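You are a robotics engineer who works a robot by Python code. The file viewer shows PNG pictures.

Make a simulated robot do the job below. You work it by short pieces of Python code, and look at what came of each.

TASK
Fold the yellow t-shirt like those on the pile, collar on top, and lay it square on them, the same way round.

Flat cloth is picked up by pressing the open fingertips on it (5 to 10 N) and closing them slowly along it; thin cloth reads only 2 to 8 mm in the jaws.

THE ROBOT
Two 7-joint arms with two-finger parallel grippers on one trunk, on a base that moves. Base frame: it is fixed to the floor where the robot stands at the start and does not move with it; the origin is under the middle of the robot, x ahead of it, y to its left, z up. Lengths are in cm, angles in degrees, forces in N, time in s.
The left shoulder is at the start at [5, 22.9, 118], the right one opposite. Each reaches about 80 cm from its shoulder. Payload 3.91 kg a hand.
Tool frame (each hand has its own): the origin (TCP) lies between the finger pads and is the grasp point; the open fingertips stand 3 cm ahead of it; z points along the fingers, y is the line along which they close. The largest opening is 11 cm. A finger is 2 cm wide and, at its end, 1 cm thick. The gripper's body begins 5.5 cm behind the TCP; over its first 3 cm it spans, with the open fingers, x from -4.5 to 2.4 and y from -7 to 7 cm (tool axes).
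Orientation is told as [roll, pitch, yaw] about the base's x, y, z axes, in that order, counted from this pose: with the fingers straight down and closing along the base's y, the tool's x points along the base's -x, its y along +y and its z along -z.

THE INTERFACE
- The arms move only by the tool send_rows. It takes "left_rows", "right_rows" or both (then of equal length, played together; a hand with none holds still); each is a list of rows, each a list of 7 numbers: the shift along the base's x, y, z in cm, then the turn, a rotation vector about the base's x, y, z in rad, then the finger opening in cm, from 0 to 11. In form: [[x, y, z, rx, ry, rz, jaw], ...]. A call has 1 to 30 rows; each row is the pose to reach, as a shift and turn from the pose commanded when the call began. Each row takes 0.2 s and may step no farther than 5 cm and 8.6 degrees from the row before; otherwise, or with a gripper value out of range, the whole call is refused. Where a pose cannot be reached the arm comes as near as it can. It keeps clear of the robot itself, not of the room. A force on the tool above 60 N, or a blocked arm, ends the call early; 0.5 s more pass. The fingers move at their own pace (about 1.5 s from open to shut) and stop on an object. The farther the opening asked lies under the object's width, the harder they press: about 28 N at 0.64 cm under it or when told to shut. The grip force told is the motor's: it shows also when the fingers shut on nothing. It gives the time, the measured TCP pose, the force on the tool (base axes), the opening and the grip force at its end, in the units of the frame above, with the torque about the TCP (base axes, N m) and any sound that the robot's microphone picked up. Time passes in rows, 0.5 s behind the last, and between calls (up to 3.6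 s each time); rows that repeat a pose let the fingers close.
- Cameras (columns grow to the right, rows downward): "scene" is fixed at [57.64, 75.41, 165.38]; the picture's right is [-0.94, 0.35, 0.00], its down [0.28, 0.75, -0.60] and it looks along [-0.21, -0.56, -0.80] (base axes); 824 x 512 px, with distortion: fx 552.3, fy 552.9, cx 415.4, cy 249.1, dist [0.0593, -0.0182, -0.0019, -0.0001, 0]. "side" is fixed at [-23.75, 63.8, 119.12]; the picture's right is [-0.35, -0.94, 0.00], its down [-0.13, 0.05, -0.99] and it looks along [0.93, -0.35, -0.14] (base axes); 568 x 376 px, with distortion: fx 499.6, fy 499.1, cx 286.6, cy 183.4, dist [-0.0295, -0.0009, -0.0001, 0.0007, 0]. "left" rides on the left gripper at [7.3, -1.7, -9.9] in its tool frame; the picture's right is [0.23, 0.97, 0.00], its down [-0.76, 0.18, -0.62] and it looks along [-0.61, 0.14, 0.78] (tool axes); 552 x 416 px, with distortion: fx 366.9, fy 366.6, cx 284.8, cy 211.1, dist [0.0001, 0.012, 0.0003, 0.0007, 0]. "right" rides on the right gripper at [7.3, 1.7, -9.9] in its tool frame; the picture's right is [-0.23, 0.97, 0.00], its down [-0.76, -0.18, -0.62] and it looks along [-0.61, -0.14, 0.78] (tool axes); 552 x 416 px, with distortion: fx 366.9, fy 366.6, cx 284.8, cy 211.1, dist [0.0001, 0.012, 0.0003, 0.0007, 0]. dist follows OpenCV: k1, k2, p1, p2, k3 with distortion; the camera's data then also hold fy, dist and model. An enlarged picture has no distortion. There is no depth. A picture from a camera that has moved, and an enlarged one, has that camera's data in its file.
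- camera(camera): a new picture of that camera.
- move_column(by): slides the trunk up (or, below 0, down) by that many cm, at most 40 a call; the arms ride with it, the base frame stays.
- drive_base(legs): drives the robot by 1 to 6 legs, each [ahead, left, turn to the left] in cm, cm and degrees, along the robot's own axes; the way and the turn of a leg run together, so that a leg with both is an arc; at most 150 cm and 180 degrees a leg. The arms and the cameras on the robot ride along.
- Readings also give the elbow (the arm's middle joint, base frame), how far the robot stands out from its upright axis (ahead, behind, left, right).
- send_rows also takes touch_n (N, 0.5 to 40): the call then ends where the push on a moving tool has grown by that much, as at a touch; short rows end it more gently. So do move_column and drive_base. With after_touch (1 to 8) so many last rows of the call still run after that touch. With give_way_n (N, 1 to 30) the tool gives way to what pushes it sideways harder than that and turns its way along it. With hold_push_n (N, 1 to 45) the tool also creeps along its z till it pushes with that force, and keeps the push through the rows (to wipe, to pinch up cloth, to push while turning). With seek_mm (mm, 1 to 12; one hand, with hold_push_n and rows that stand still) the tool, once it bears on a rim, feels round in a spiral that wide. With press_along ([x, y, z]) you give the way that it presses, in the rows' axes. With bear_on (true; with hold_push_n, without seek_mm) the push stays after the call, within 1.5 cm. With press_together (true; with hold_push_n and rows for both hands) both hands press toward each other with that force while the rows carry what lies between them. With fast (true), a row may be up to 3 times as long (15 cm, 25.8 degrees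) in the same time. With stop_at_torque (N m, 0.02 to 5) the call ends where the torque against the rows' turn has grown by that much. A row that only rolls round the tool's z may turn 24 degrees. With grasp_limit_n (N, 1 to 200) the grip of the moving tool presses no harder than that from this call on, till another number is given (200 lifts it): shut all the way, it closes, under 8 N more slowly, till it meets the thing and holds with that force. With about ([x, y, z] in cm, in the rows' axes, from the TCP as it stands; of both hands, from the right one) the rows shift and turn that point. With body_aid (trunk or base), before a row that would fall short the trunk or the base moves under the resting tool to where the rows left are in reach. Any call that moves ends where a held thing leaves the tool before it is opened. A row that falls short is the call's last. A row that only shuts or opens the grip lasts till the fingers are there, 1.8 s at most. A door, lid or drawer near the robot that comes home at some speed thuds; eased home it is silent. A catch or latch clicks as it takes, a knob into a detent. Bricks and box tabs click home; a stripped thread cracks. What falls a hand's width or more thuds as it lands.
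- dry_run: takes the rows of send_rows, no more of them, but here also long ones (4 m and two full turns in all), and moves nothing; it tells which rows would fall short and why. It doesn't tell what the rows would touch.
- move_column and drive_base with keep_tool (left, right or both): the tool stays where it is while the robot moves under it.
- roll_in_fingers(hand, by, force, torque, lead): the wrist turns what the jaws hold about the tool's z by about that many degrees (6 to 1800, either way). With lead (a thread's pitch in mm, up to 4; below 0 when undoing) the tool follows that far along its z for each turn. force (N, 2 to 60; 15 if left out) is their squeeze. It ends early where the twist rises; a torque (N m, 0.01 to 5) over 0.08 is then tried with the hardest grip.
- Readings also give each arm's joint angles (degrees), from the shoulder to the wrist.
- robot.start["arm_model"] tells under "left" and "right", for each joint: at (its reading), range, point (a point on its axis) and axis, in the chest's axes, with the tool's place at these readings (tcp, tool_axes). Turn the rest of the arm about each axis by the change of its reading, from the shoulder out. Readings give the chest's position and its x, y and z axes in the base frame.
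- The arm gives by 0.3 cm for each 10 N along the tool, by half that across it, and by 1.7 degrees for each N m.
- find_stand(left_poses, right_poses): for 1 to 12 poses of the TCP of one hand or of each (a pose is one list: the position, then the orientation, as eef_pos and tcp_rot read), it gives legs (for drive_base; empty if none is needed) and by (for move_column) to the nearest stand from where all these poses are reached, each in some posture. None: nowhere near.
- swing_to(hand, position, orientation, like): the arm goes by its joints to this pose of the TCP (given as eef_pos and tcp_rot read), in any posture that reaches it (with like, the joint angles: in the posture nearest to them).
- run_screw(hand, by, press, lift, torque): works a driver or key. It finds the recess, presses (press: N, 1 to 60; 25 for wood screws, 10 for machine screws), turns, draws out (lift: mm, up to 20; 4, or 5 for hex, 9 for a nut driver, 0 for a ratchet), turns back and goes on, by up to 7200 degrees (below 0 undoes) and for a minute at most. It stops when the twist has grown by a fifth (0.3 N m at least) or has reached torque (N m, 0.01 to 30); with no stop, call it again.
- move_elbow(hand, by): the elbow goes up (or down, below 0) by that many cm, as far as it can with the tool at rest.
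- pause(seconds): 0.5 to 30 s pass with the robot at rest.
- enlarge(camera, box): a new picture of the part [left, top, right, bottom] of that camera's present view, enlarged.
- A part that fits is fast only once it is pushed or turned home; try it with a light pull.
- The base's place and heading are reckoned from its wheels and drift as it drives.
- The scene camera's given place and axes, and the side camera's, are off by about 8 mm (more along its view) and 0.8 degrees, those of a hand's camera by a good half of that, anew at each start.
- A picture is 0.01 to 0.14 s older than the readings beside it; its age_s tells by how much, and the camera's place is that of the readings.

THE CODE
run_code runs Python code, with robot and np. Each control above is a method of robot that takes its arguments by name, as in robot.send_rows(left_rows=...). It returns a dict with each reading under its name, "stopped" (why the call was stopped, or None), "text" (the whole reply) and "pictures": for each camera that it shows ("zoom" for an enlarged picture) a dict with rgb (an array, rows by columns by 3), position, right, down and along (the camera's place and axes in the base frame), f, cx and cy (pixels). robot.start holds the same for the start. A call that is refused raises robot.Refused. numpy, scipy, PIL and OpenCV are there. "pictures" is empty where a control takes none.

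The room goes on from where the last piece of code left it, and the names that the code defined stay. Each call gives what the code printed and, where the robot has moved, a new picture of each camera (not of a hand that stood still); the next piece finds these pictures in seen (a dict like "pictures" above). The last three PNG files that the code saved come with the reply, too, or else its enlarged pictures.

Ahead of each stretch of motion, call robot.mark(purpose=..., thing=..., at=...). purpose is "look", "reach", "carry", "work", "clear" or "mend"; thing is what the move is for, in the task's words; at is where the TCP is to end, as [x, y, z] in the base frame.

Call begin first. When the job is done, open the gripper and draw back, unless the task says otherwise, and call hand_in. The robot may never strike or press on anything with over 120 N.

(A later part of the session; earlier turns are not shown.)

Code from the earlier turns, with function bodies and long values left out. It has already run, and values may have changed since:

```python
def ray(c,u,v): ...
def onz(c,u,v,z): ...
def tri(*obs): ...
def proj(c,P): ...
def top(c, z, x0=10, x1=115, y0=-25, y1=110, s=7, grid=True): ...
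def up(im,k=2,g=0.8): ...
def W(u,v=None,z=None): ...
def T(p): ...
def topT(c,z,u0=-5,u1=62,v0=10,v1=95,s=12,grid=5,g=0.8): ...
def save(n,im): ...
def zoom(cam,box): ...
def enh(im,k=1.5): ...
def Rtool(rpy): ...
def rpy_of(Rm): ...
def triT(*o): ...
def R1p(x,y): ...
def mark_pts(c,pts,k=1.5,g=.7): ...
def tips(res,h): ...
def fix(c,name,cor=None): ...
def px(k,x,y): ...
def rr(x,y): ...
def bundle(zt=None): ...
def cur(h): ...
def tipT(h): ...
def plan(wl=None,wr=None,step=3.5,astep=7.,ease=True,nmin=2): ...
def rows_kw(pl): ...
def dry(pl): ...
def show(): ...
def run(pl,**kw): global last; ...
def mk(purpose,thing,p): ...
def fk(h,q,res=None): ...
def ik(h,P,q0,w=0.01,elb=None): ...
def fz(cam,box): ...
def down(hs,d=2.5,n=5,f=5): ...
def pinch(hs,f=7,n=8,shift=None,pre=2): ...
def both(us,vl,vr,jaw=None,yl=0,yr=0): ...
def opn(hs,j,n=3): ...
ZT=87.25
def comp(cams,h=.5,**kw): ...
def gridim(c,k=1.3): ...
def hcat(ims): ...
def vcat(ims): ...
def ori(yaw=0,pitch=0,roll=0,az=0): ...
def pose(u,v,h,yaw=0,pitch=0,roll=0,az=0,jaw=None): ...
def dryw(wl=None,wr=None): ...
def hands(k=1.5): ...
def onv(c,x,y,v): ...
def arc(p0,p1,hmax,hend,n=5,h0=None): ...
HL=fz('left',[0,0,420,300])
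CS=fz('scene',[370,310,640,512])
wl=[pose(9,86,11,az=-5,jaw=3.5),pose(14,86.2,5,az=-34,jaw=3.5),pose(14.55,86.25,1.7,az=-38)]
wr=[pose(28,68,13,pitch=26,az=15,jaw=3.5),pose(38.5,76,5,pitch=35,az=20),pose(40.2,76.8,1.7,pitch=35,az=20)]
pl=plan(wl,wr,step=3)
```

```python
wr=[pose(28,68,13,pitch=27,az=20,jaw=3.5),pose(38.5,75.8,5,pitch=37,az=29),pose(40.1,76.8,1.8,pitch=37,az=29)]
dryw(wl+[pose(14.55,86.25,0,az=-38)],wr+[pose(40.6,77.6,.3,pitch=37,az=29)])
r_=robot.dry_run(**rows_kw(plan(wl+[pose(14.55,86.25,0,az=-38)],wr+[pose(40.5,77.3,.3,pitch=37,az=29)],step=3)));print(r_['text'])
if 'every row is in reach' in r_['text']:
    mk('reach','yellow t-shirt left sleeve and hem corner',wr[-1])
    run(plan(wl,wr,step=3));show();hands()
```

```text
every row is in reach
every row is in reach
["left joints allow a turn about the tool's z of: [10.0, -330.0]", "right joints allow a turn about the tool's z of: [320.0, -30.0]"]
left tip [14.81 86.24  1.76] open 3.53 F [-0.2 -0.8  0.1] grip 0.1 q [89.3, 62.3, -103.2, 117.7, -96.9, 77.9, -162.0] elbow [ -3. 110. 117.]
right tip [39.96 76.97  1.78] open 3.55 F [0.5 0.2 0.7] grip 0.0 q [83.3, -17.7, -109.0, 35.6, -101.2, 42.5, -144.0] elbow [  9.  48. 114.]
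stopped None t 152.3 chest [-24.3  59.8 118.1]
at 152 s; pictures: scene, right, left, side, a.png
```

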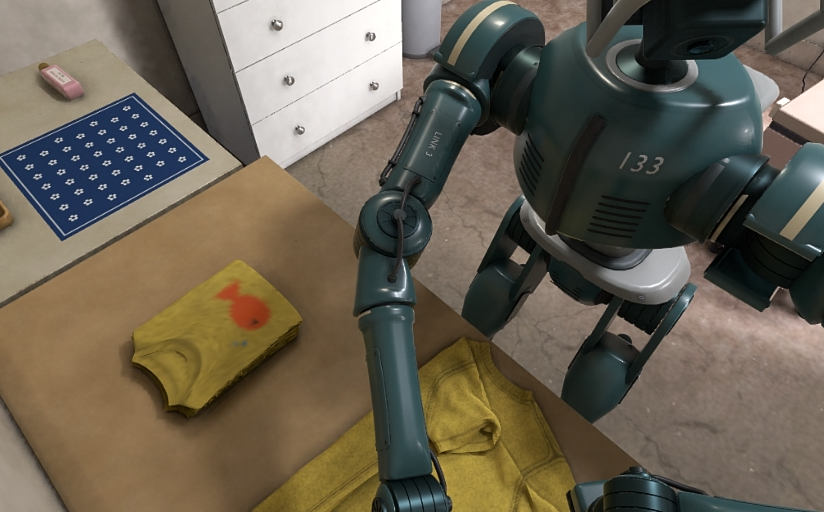

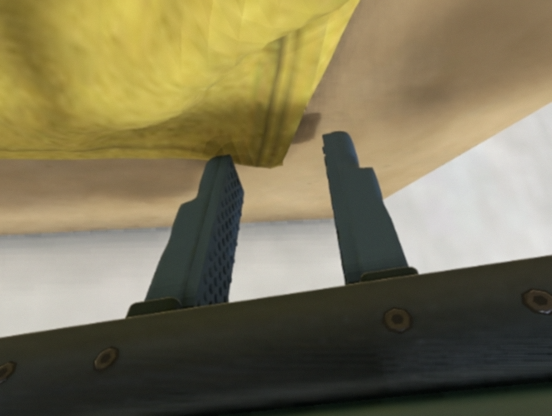

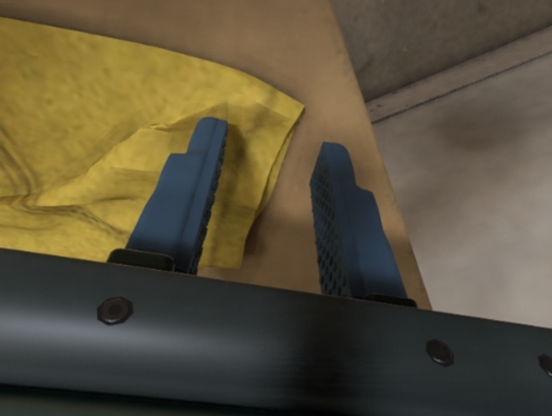

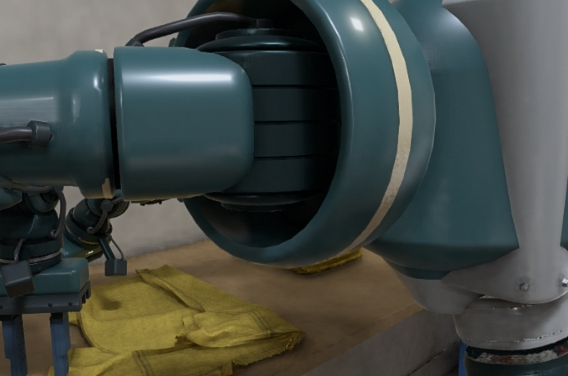

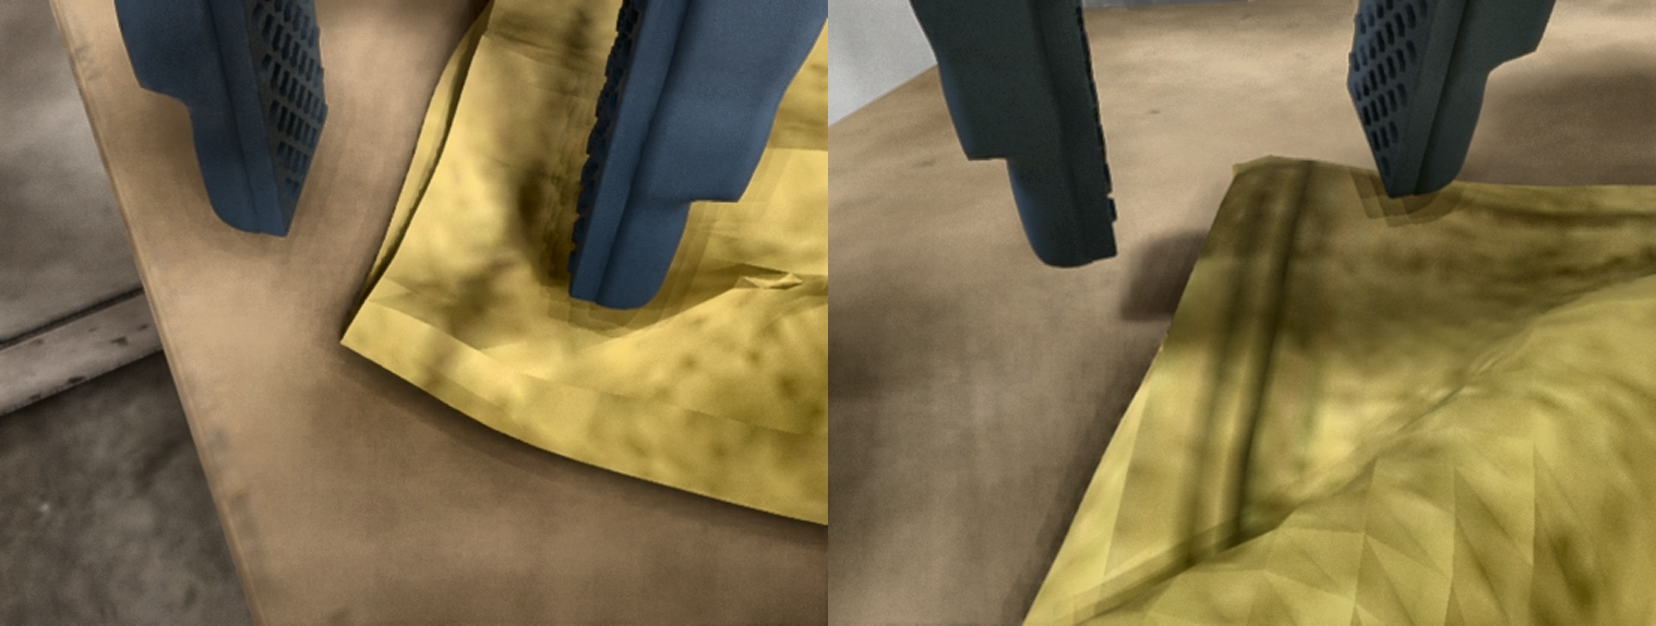

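```python
mk('work','yellow t-shirt: pinch left sleeve and hem corner',pose(14.5,86.2,0))
run(plan([pose(14.5,86.2,.3,az=-38)],[pose(40.0,76.8,.85,pitch=37,az=29)],step=.7))
pinch(['left','right'],f=6,n=6,pre=3);hands()
```

```text
["left joints allow a turn about the tool's z of: [10.0, -330.0]", "right joints allow a turn about the tool's z of: [320.0, -20.0]"]
["left joints allow a turn about the tool's z of: [10.0, -330.0]", "right joints allow a turn about the tool's z of: [320.0, -20.0]"]
left tip [ 1.438e+01  8.606e+01 -7.000e-02] open 0.63 F [-1.8 -1.   8.7] grip 5.9 q [86.9, 62.0, -103.8, 117.4, -99.1, 76.0, -161.4] elbow [ -3. 110. 116.]
right tip [40.57 77.05  0.5 ] open 0.27 F [0.5 0.4 5.6] grip 27.8 q [80.5, -20.5, -108.9, 29.1, -100.7, 40.8, -147.8] elbow [  9.  50. 113.]
stopped None t 166.7 chest [-24.2  59.9 118. ]
at 167 s; pictures: scene, right, left, side, a.png
```

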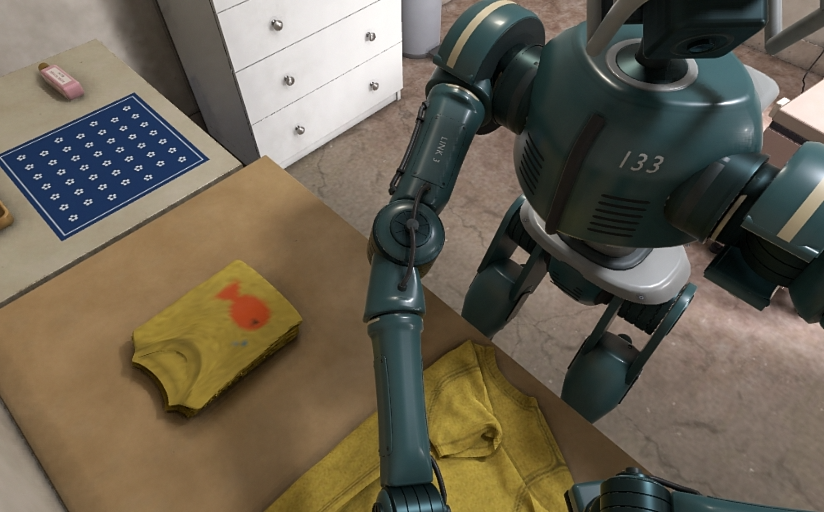

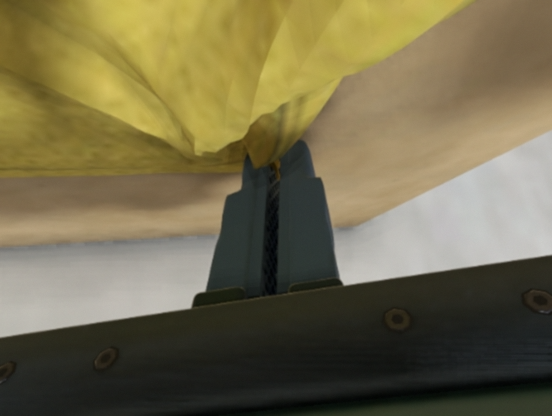

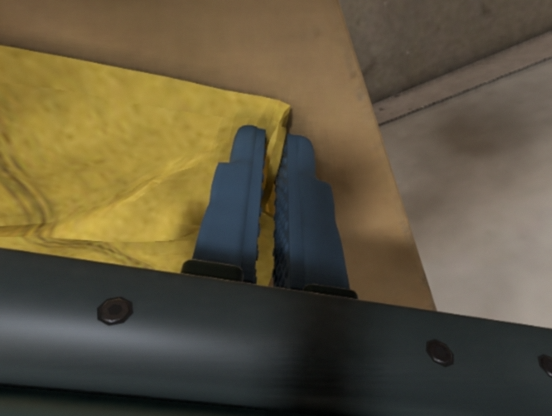

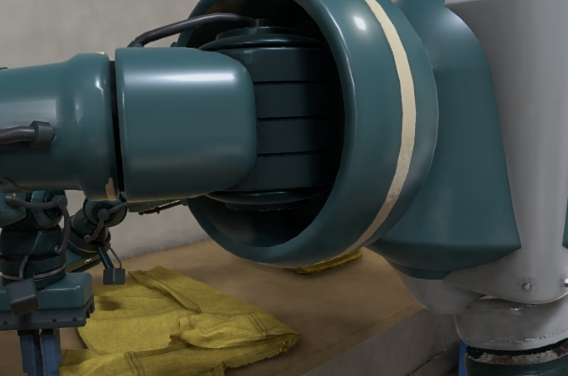

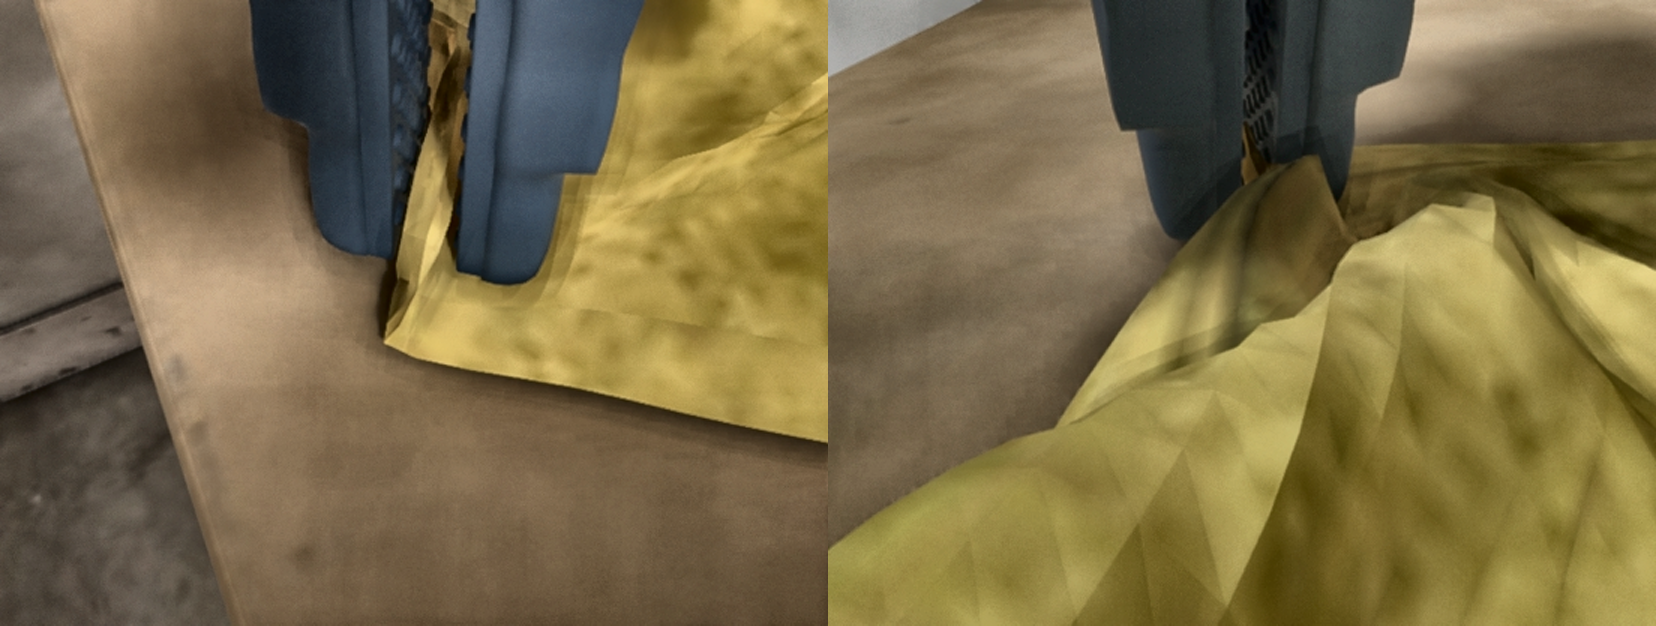

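```python
wl=[pose(13.8,86.2,1.5,az=-36),pose(10.3,87.2,2.3,az=-18)];wr=[pose(40.6,76.9,1.6,pitch=37,az=28),pose(41.2,76.5,2.2,pitch=37,az=26)]
mk('work','yellow t-shirt: smooth the left side',wl[-1])
pl=plan(wl,wr,step=1.2);dry(pl);run(pl);show()
CS=fz('scene',[240,310,640,512])
save('a',topT(CS,ZT+.8,-2,44,48,90,22,grid=2));save('c',enh(fz('side',[0,230,340,376])['rgb'],2.4))
```

```text
6 rows: every row is in reach
["left joints allow a turn about the tool's z of: [30.0, -310.0]", "right joints allow a turn about the tool's z of: [320.0, -20.0]"]
left tip [10.36 87.37  2.05] open 0.27 F [ 0.4 -0.7 -0.1] grip 28.1 q [87.7, 69.5, -102.1, 127.3, -99.7, 79.8, -139.4] elbow [ -7. 111. 117.]
right tip [41.3  76.41  1.88] open 0.27 F [-0.3 -0.9 -0.3] grip 28.1 q [81.7, -21.4, -107.6, 26.5, -99.0, 43.8, -148.4] elbow [  9.  50. 113.]
stopped None t 168.5 chest [-24.3  59.9 118. ]
at 169 s; pictures: scene, right, left, side, a.png, c.png
```

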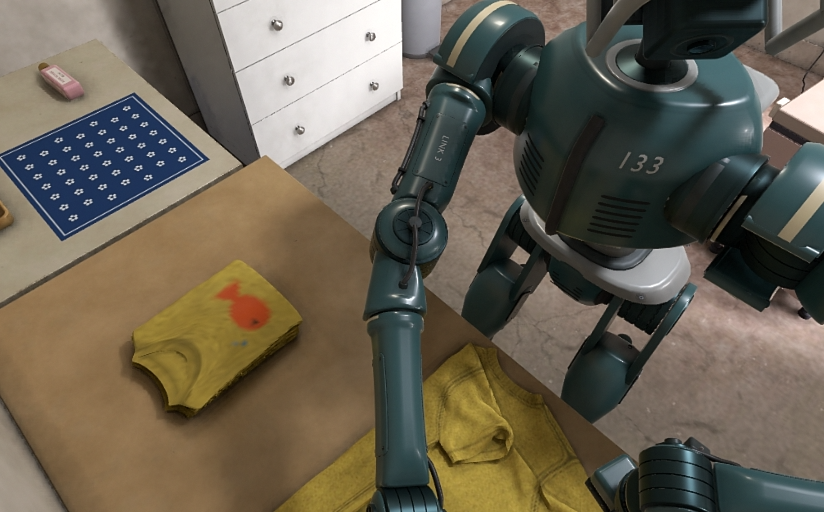

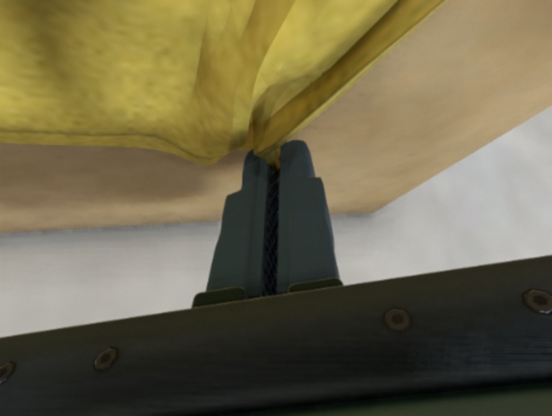

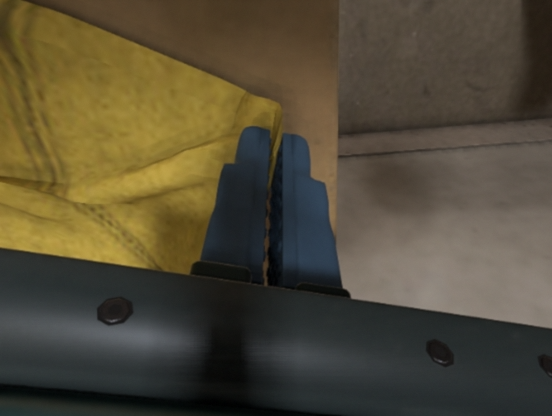

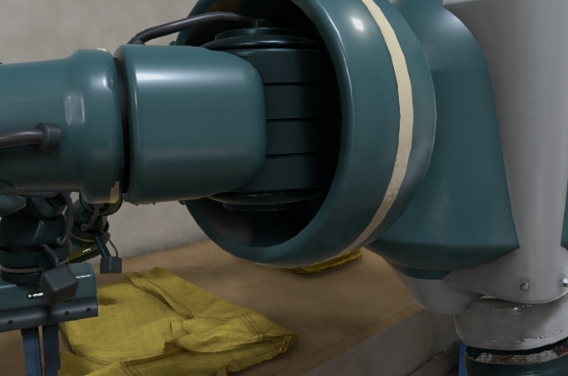

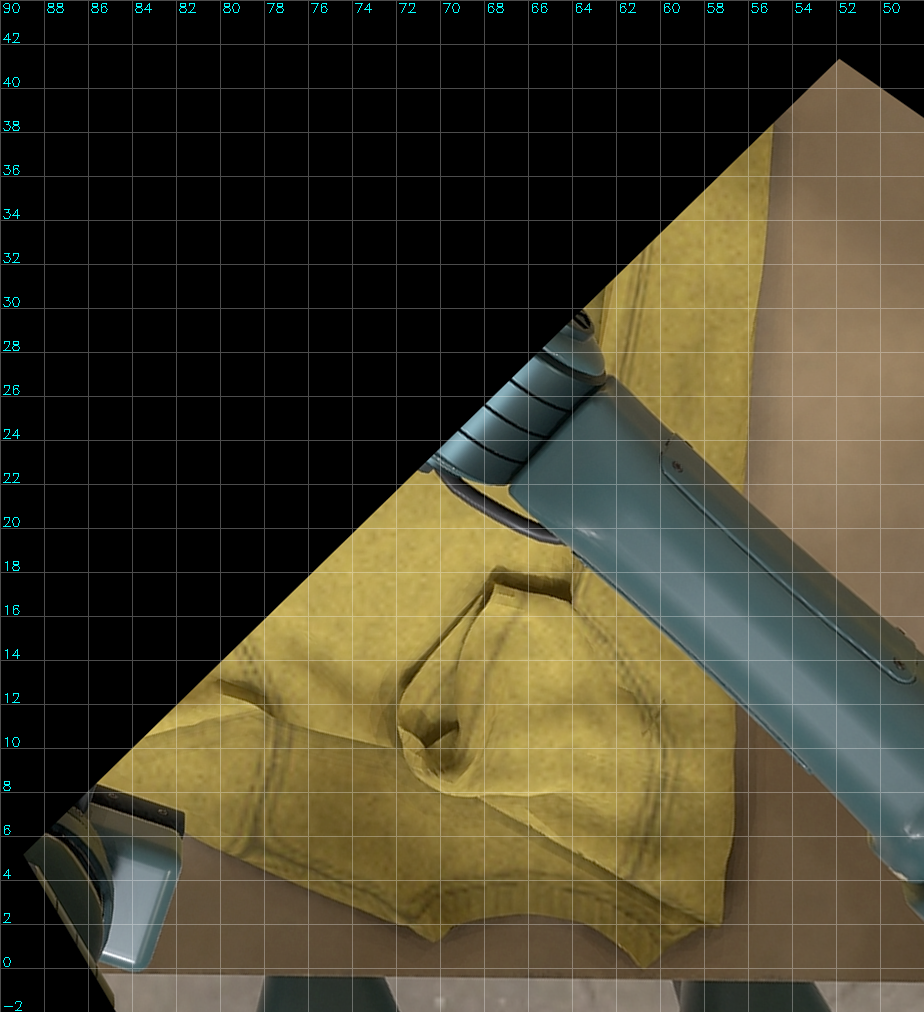

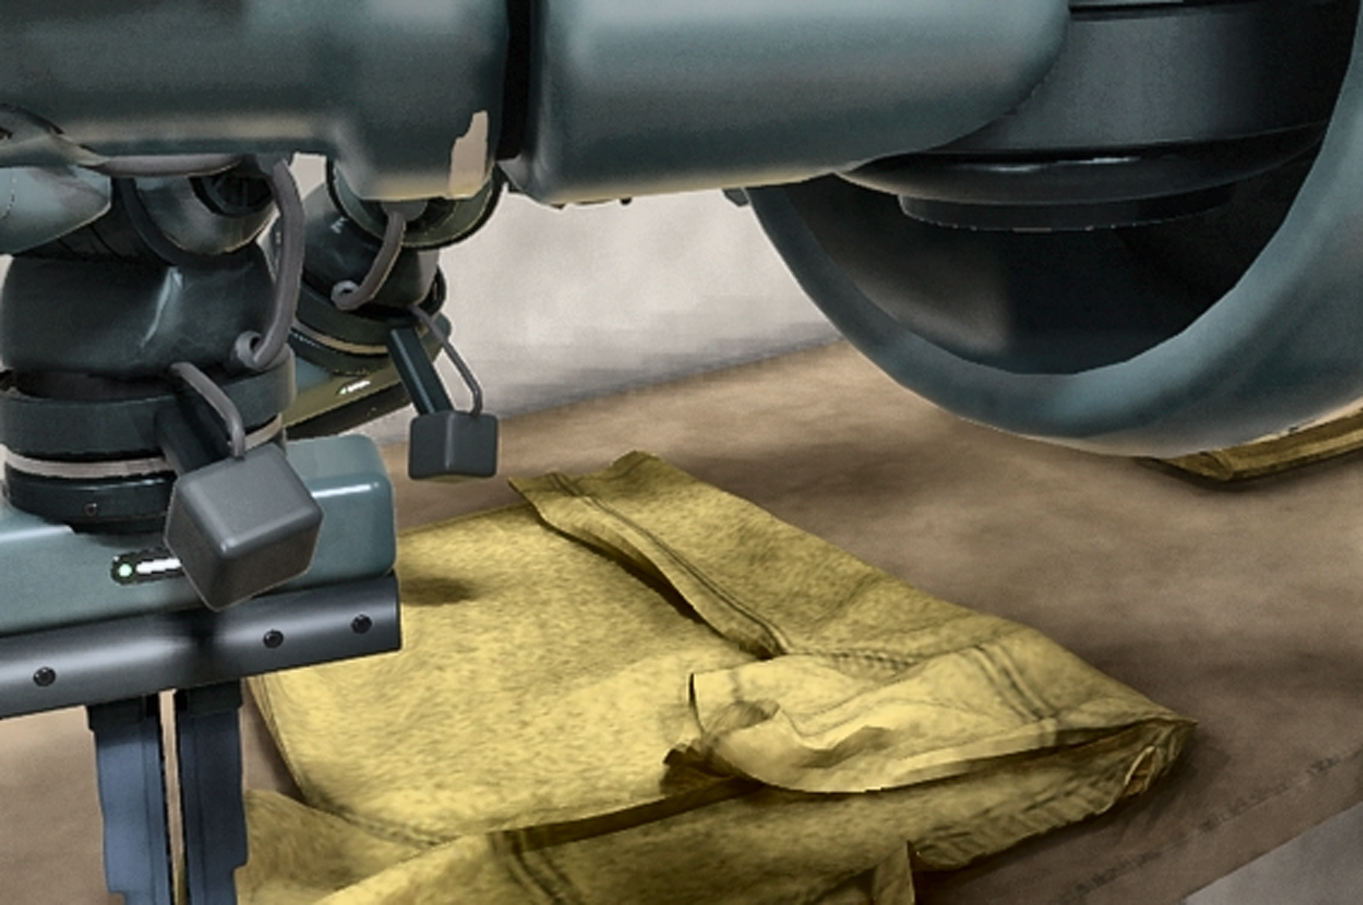

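```python
wl=[pose(u,v,h,az=-18+26*s,roll=-4*s) for u,v,h,s in arc((10.36,87.4),(9.1,62.0),10.8,2.8,6,2)]
wr=[pose(u,v,h,pitch=37-8*s,az=26-14*s,roll=10*s) for u,v,h,s in arc((41.3,76.4),(41.1,68.2),4.2,1.8,6,1.9)]
pl=plan(wl,wr,step=2);r_=robot.dry_run(**rows_kw(pl));print(r_['text'])
if 'every row is in reach' in r_['text']:
    mk('work','yellow t-shirt: fold the left side in',wl[-1])
    run(pl);show()
    CS=fz('scene',[240,310,640,512]);SD=fz('side',[0,230,340,376])
    save('a',hcat([topT(CS,ZT+.8,-2,46,48,84,18,grid=2),topT(SD,ZT+.8,-2,46,48,84,18,grid=2)]));save('c',enh(SD['rgb'],2.4))
```

```text
every row is in reach
["left joints allow a turn about the tool's z of: [90.0, -250.0]", "right joints allow a turn about the tool's z of: [310.0, -30.0]"]
left tip [ 9.03 62.05  2.64] open 0.27 F [ 0.1  1.2 -0.7] grip 28.0 q [87.8, 23.2, -99.7, 118.6, -98.2, 77.5, -76.0] elbow [ 10.  93. 116.]
right tip [41.02 68.28  1.64] open 0.28 F [-0.3  0.3 -0.1] grip 27.7 q [85.5, -3.7, -105.3, 47.0, -95.8, 47.4, -137.6] elbow [ 12.  41. 115.]
stopped None t 172.8 chest [-24.2  59.9 117.9]
at 173 s; pictures: scene, right, left, side, a.png, c.png
```

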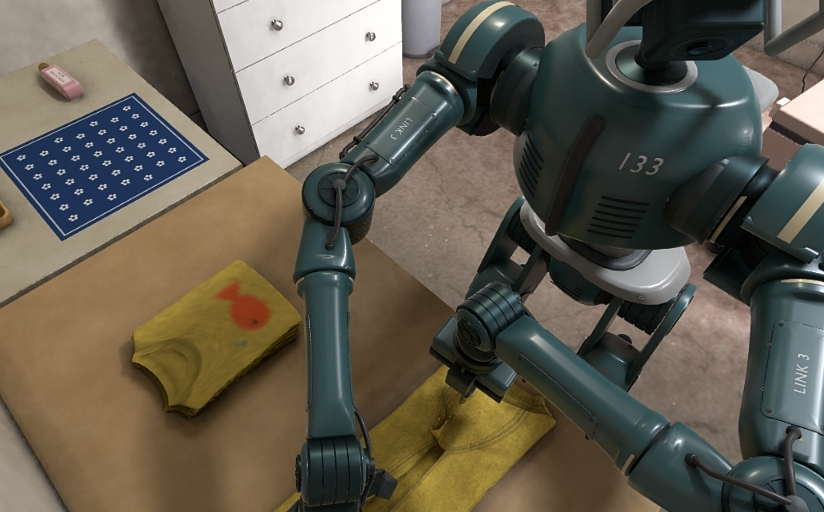

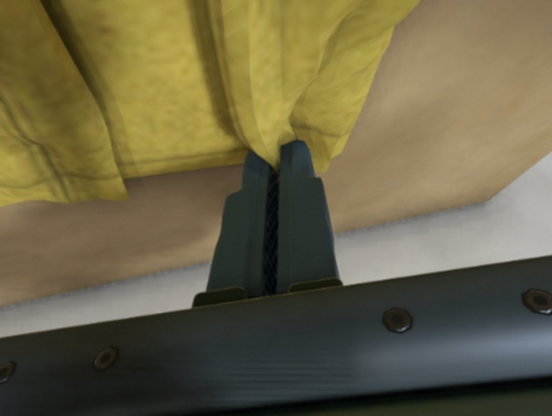

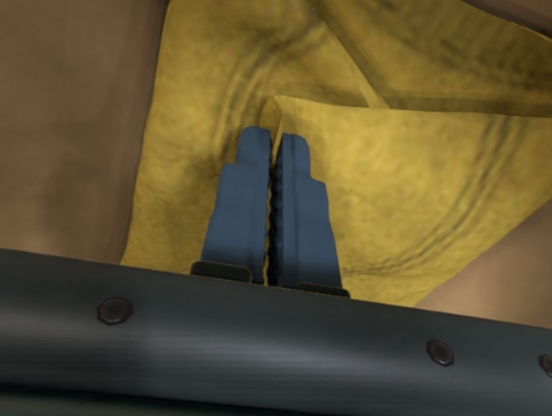

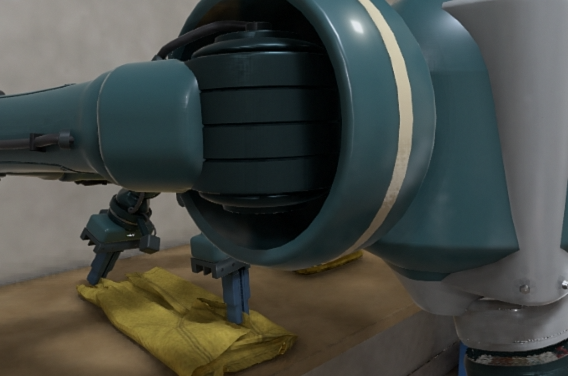

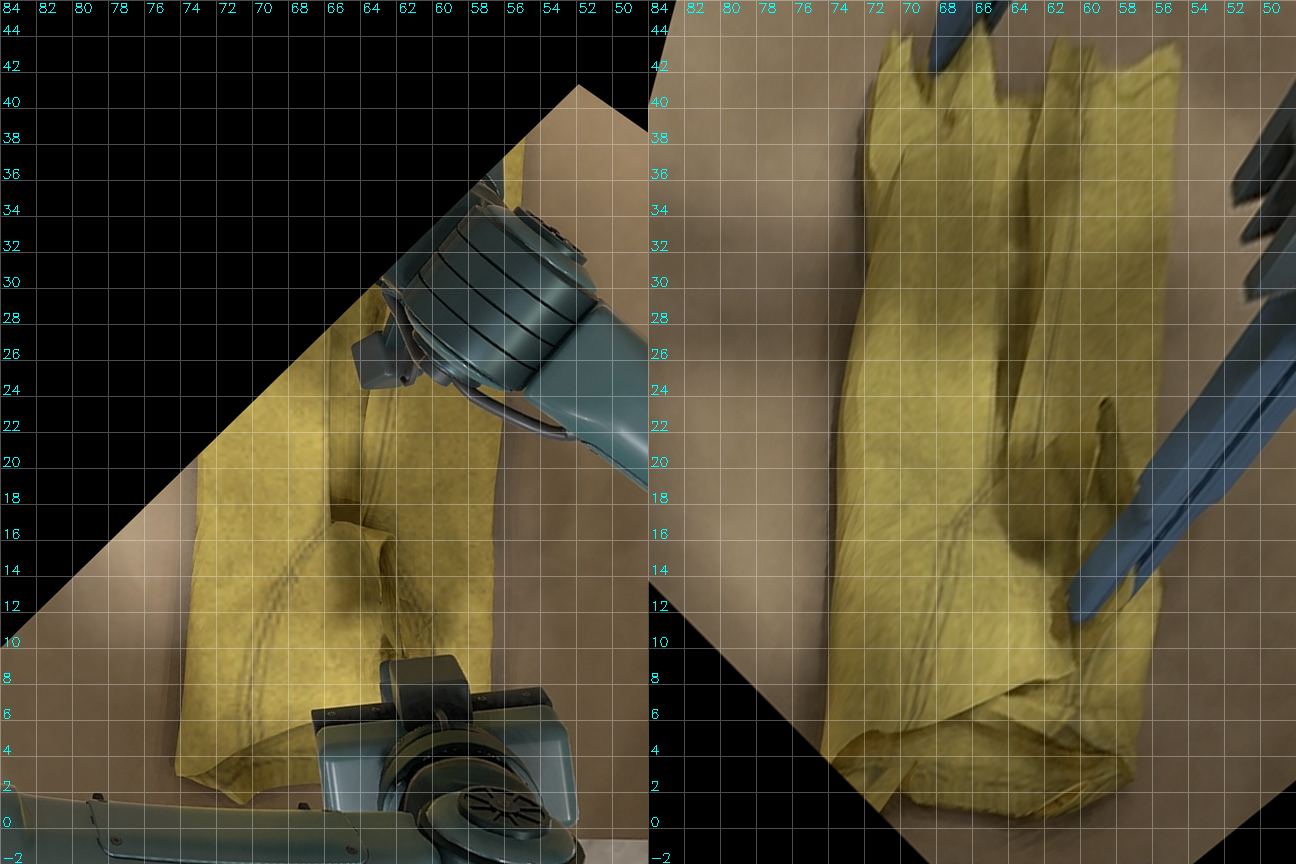

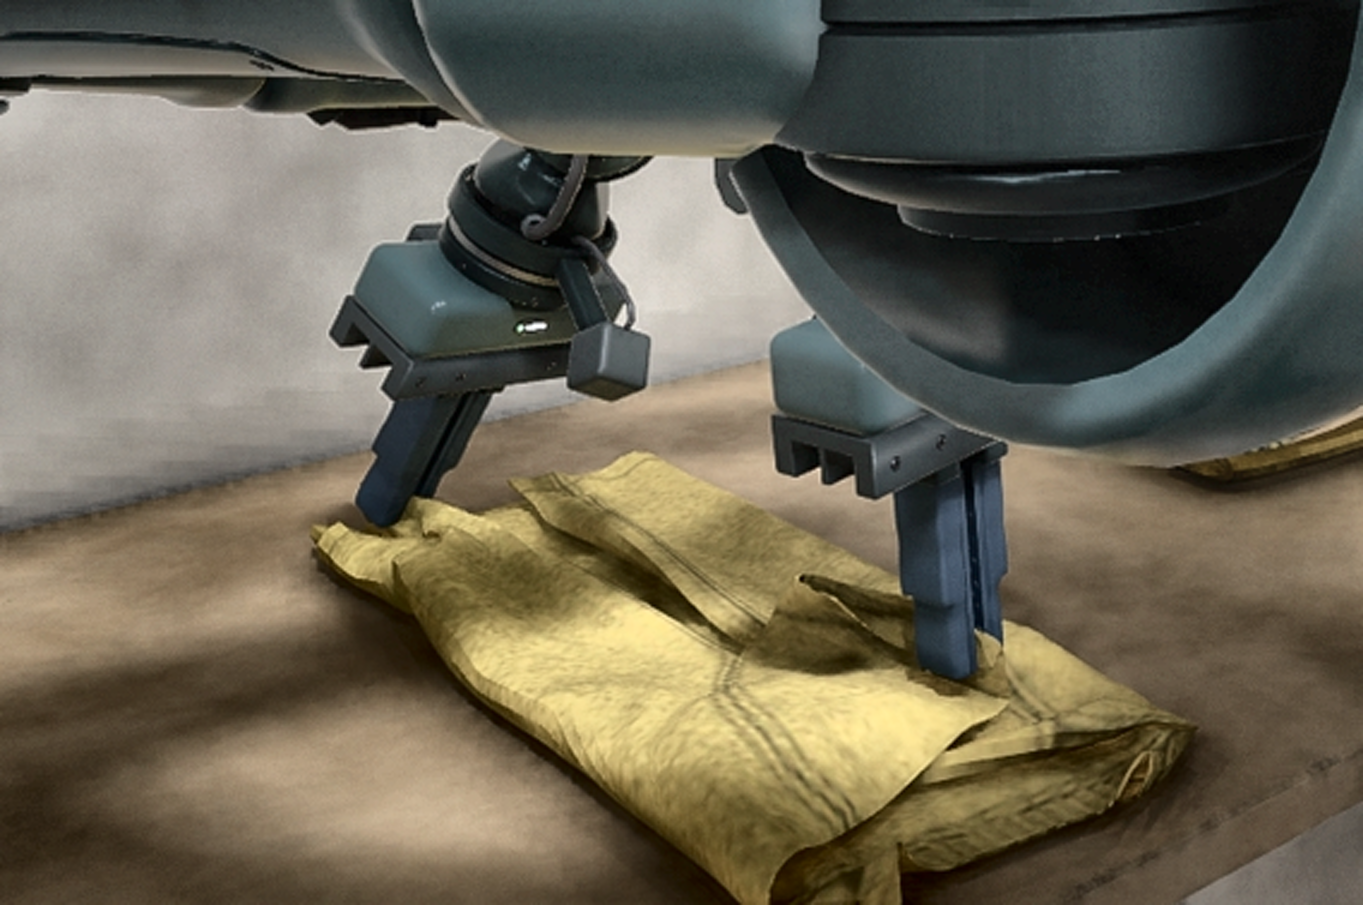

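```python
mk('clear','yellow t-shirt left flap',pose(26,76,17))
run(plan([pose(9.1,61.8,2.0,az=8,roll=-4)],[pose(41.1,68.1,1.3,pitch=29,az=12,roll=10)]))
opn(['left','right'],2.8,3)
wl=[pose(9.1,60.8,5.5,az=8,roll=-4,jaw=3.4),pose(13,68,13,az=4,yaw=20,pitch=4),pose(26,76,17,yaw=50,pitch=8,jaw=4)]
wr=[pose(40.3,66.5,4.8,pitch=29,az=12,roll=8,jaw=3.4),pose(35,58,12,pitch=20,az=6,yaw=-15),pose(26,52,17,yaw=-30,pitch=8,jaw=4)]
pl=plan(wl,wr);r_=robot.dry_run(**rows_kw(pl));print(r_['text'])
if 'every row is in reach' in r_['text']:
    run(pl);show()
    HL=fz('left',[0,0,552,300]);HR=fz('right',[0,0,552,300]);SD=fz('side',[50,240,320,376])
    save('b',hcat([topT(HL,ZT+.9,24,48,50,78,24,grid=2),topT(HR,ZT+.9,24,48,50,78,24,grid=2)]));save('c',enh(SD['rgb'],2.4))
```

```text
["left joints allow a turn about the tool's z of: [90.0, -250.0]", "right joints allow a turn about the tool's z of: [310.0, -30.0]"]
["left joints allow a turn about the tool's z of: [90.0, -250.0]", "right joints allow a turn about the tool's z of: [310.0, -30.0]"]
every row is in reach
["left joints allow a turn about the tool's z of: [100.0, -240.0]", "right joints allow a turn about the tool's z of: [270.0, -80.0]"]
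left tip [25.83 75.94 16.87] open 3.98 F [ 0.4 -0.4 -0.7] grip 0.0 q [102.2, 38.3, -92.0, 97.0, -86.6, 90.4, -71.8] elbow [  6. 100. 123.]
right tip [25.81 52.06 17.16] open 4.01 F [-0.2  0.3 -0.2] grip 0.1 q [110.8, 24.7, -103.1, 91.7, -78.8, 82.3, -85.2] elbow [  8.  26. 128.]
stopped None t 183.0 chest [-24.2  60.  117.9]
at 183 s; pictures: scene, right, left, side, b.png, c.png
```

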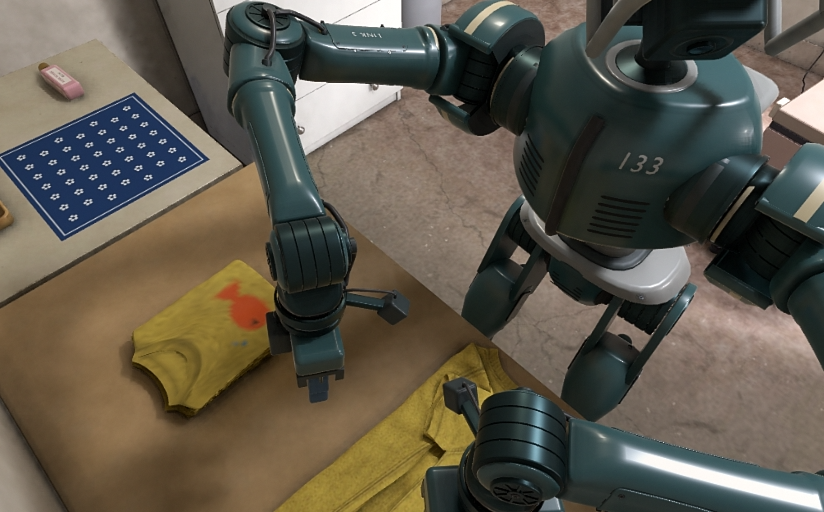

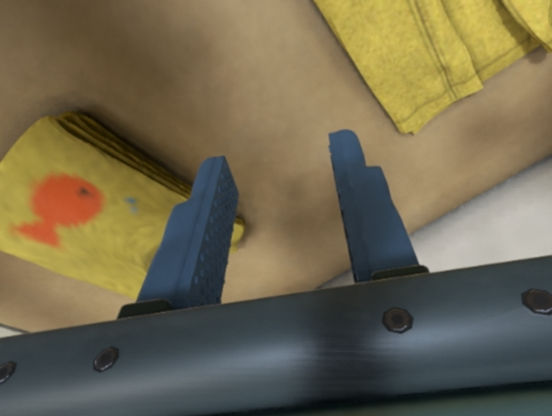

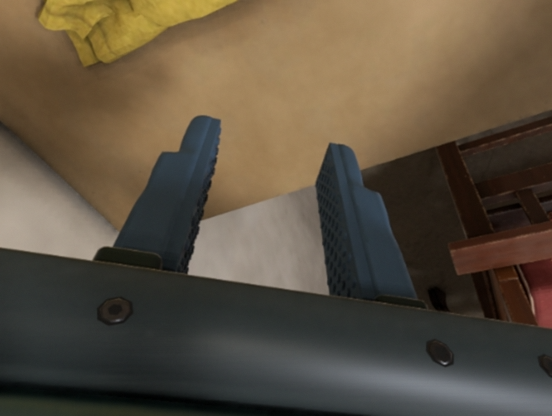

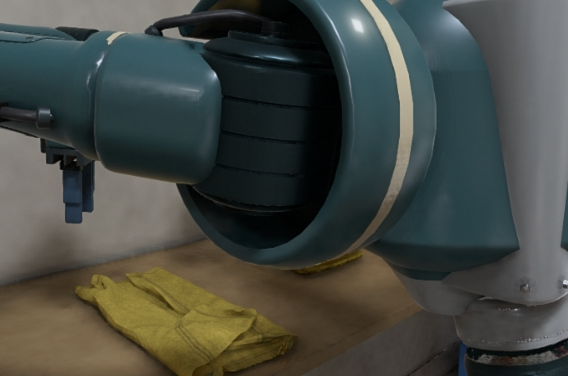

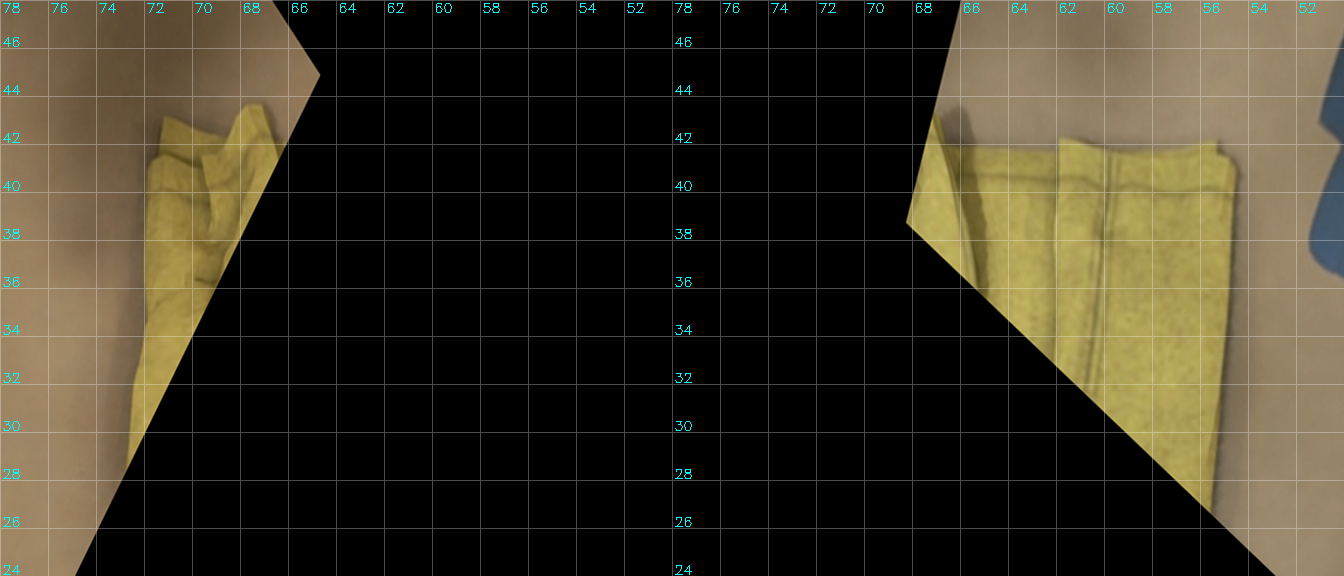

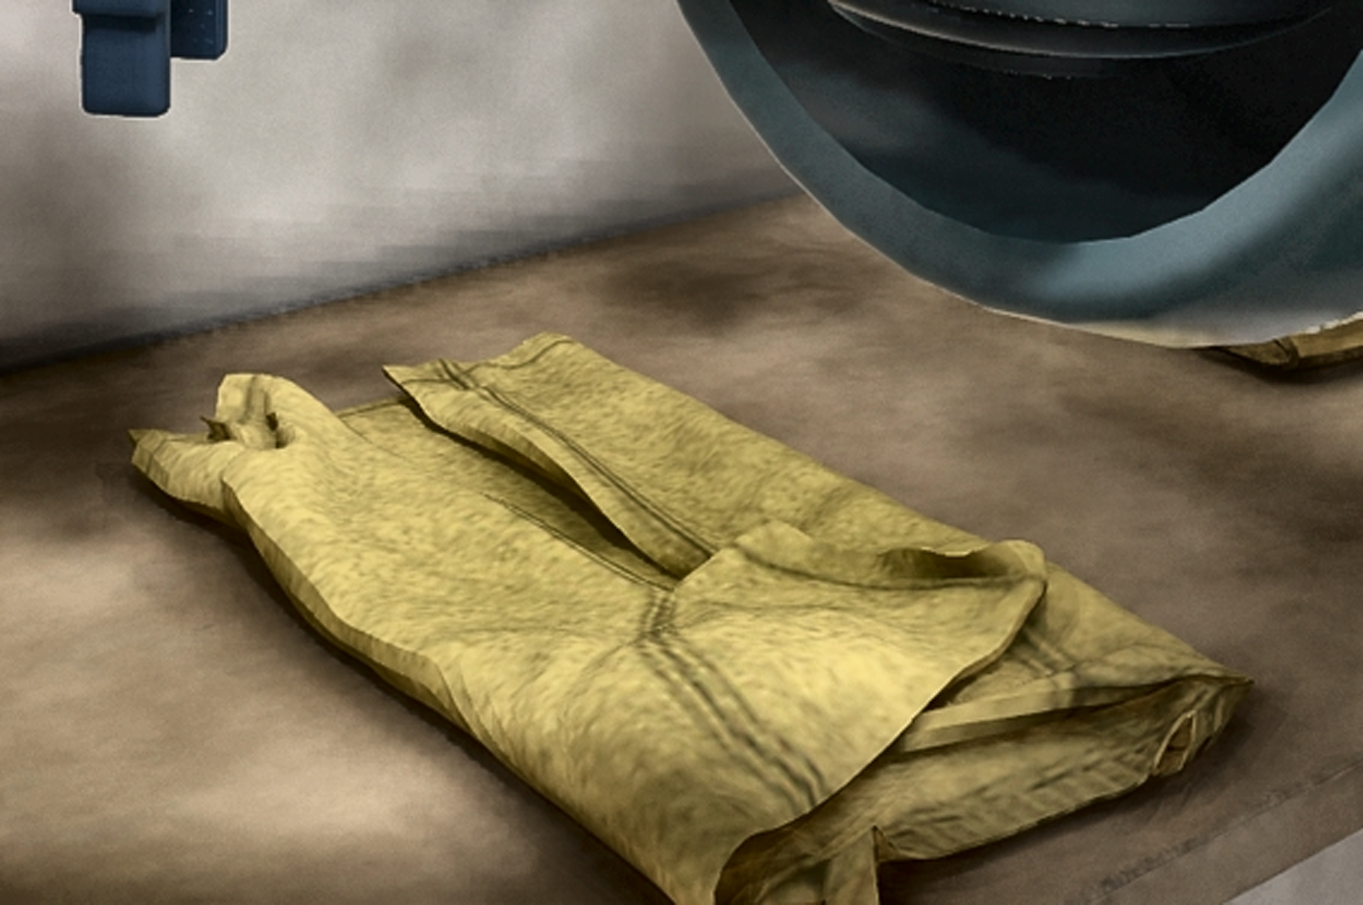

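```python
HL=fz('left',[30,0,170,100]);SD=fz('side',[68,262,158,322]);HR=fz('right',[370,0,552,150])
save('a',hcat([enh(HL['rgb'][::-1,::-1],1.4),enh(SD['rgb'],1.4)]));save('b',enh(HR['rgb'][::-1,::-1],1.6))
def lean(h,u,v,ht,lam,azi,jaw=None,cam='in'):
    # fingers lean by lam toward azimuth azi (from +u; mirrored for right), closing axis level
    s=1 if h=='left' else -1
    return pose(u,v,ht,yaw=(180*s if cam=='in' else 0),pitch=lam,az=-s*azi,jaw=jaw)
for lam,azi in((30,65),(28,60),(35,70)):
    wl=[pose(33,74,12,yaw=90,pitch=12,roll=-12),lean('left',41,69.5,5,lam,azi),lean('left',41,69.5,.4,lam,azi),lean('left',30,70,14,lam,azi+5),lean('left',12,71,12,24,85),lean('left',3,72,2,22,90)]
    wr=[pose(33,53,12,yaw=-80,pitch=12,roll=12),lean('right',41,56.8,5,lam,azi),lean('right',41,56.8,.4,lam,azi),lean('right',30,57.5,14,lam,azi+5),lean('right',12,58.5,12,24,85),lean('right',3,59.3,2,22,90)]
    dry(plan(wl,wr))
```

```text
33 rows: every row is in reach
33 rows: every row is in reach
32 rows: every row is in reach
at 183 s; pictures: scene, side, a.png, b.png
```

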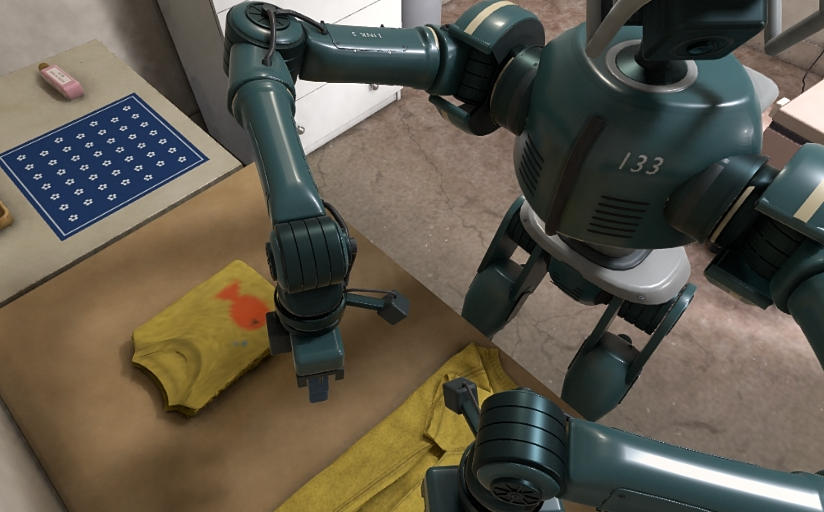

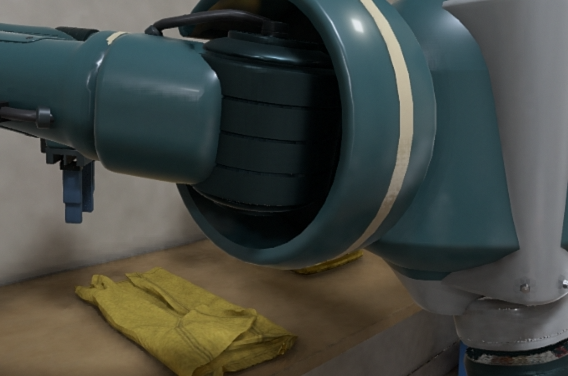

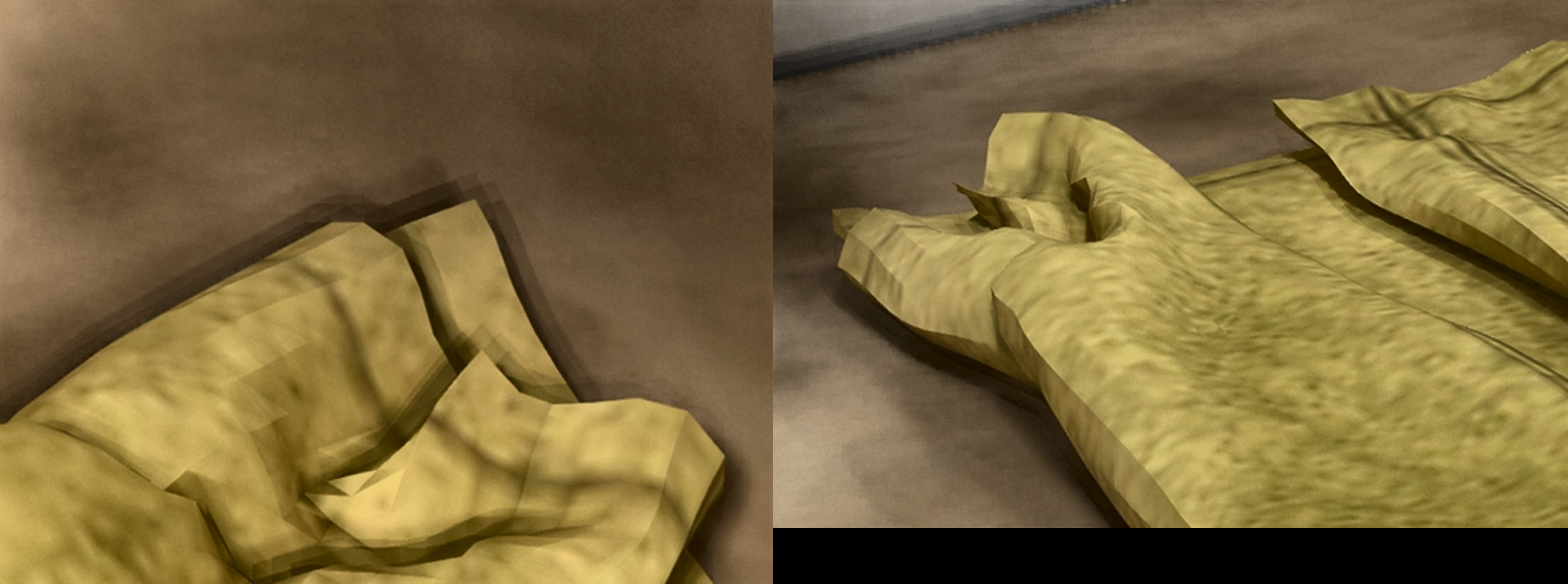

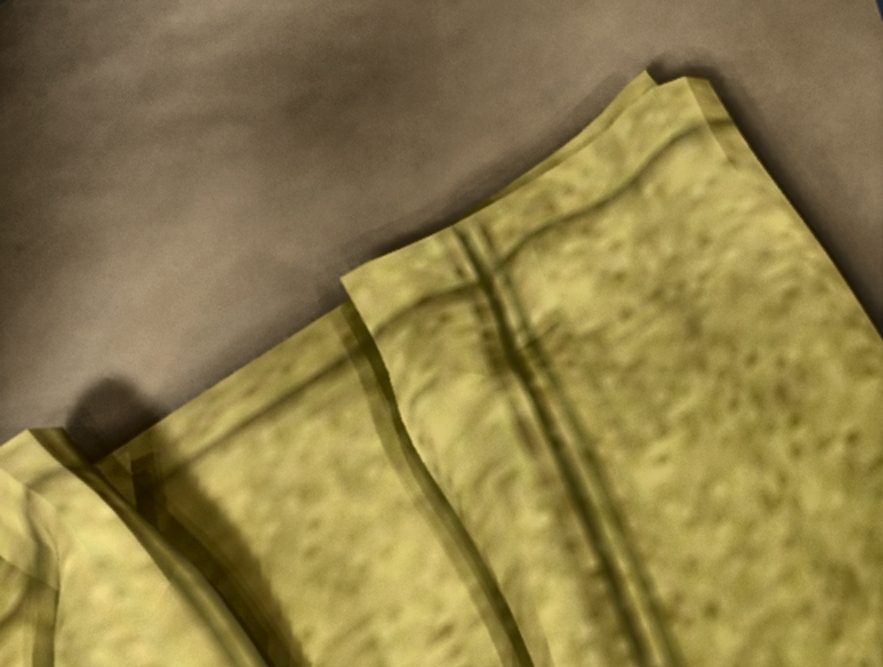

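```python
wl=[pose(34,75,11,yaw=90,pitch=12,roll=-12,jaw=1),lean('left',40.3,72.3,3.2,28,62,jaw=0.3),lean('left',40.6,70.6,1.6,28,62),lean('left',40.8,68,1.5,28,62),lean('left',40.8,65.2,1.6,28,62),lean('left',40.8,64.8,3.5,28,62,jaw=1.5),lean('left',40.6,69.5,5,28,62,jaw=3.8)]
wr=[pose(30,51,14,yaw=-65,pitch=10,roll=8)]+[lean('right',38,50,9,28,62,jaw=3.8)]*6
pl=plan(wl,wr,step=2.2);r_=robot.dry_run(**rows_kw(pl));print(len(pl['left']),r_['text'])
if 'every row is in reach' in r_['text']:
    mk('work','yellow t-shirt: brush the hem corner flat',wl[4])
    run(pl);show()
    SD=fz('side',[60,240,200,335]);HL=fz('left',[0,0,552,300]);HR=fz('right',[0,0,552,300])
    save('a',enh(SD['rgb'],2));save('b',hcat([topT(HL,ZT+.9,30,48,50,78,24,grid=2),topT(HR,ZT+.9,30,48,50,78,24,grid=2)]))
```

```text
25 every row is in reach
["left joints allow a turn about the tool's z of: [140.0, -210.0]", "right joints allow a turn about the tool's z of: [220.0, -140.0]"]
left tip [40.76 69.54  5.03] open 3.82 F [-0.5 -0.6  0. ] grip 0.0 q [82.6, 23.5, -87.8, 57.1, -81.0, 61.4, -32.4] elbow [ 10.  94. 114.]
right tip [38.1  49.99  8.89] open 3.8 F [-0.3 -0.4 -0.6] grip 0.1 q [93.2, 29.1, -100.3, 68.3, -71.3, 57.6, -27.5] elbow [  9.  24. 119.]
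stopped None t 188.5 chest [-24.3  59.9 117.8]
at 188 s; pictures: scene, right, left, side, a.png, b.png
```

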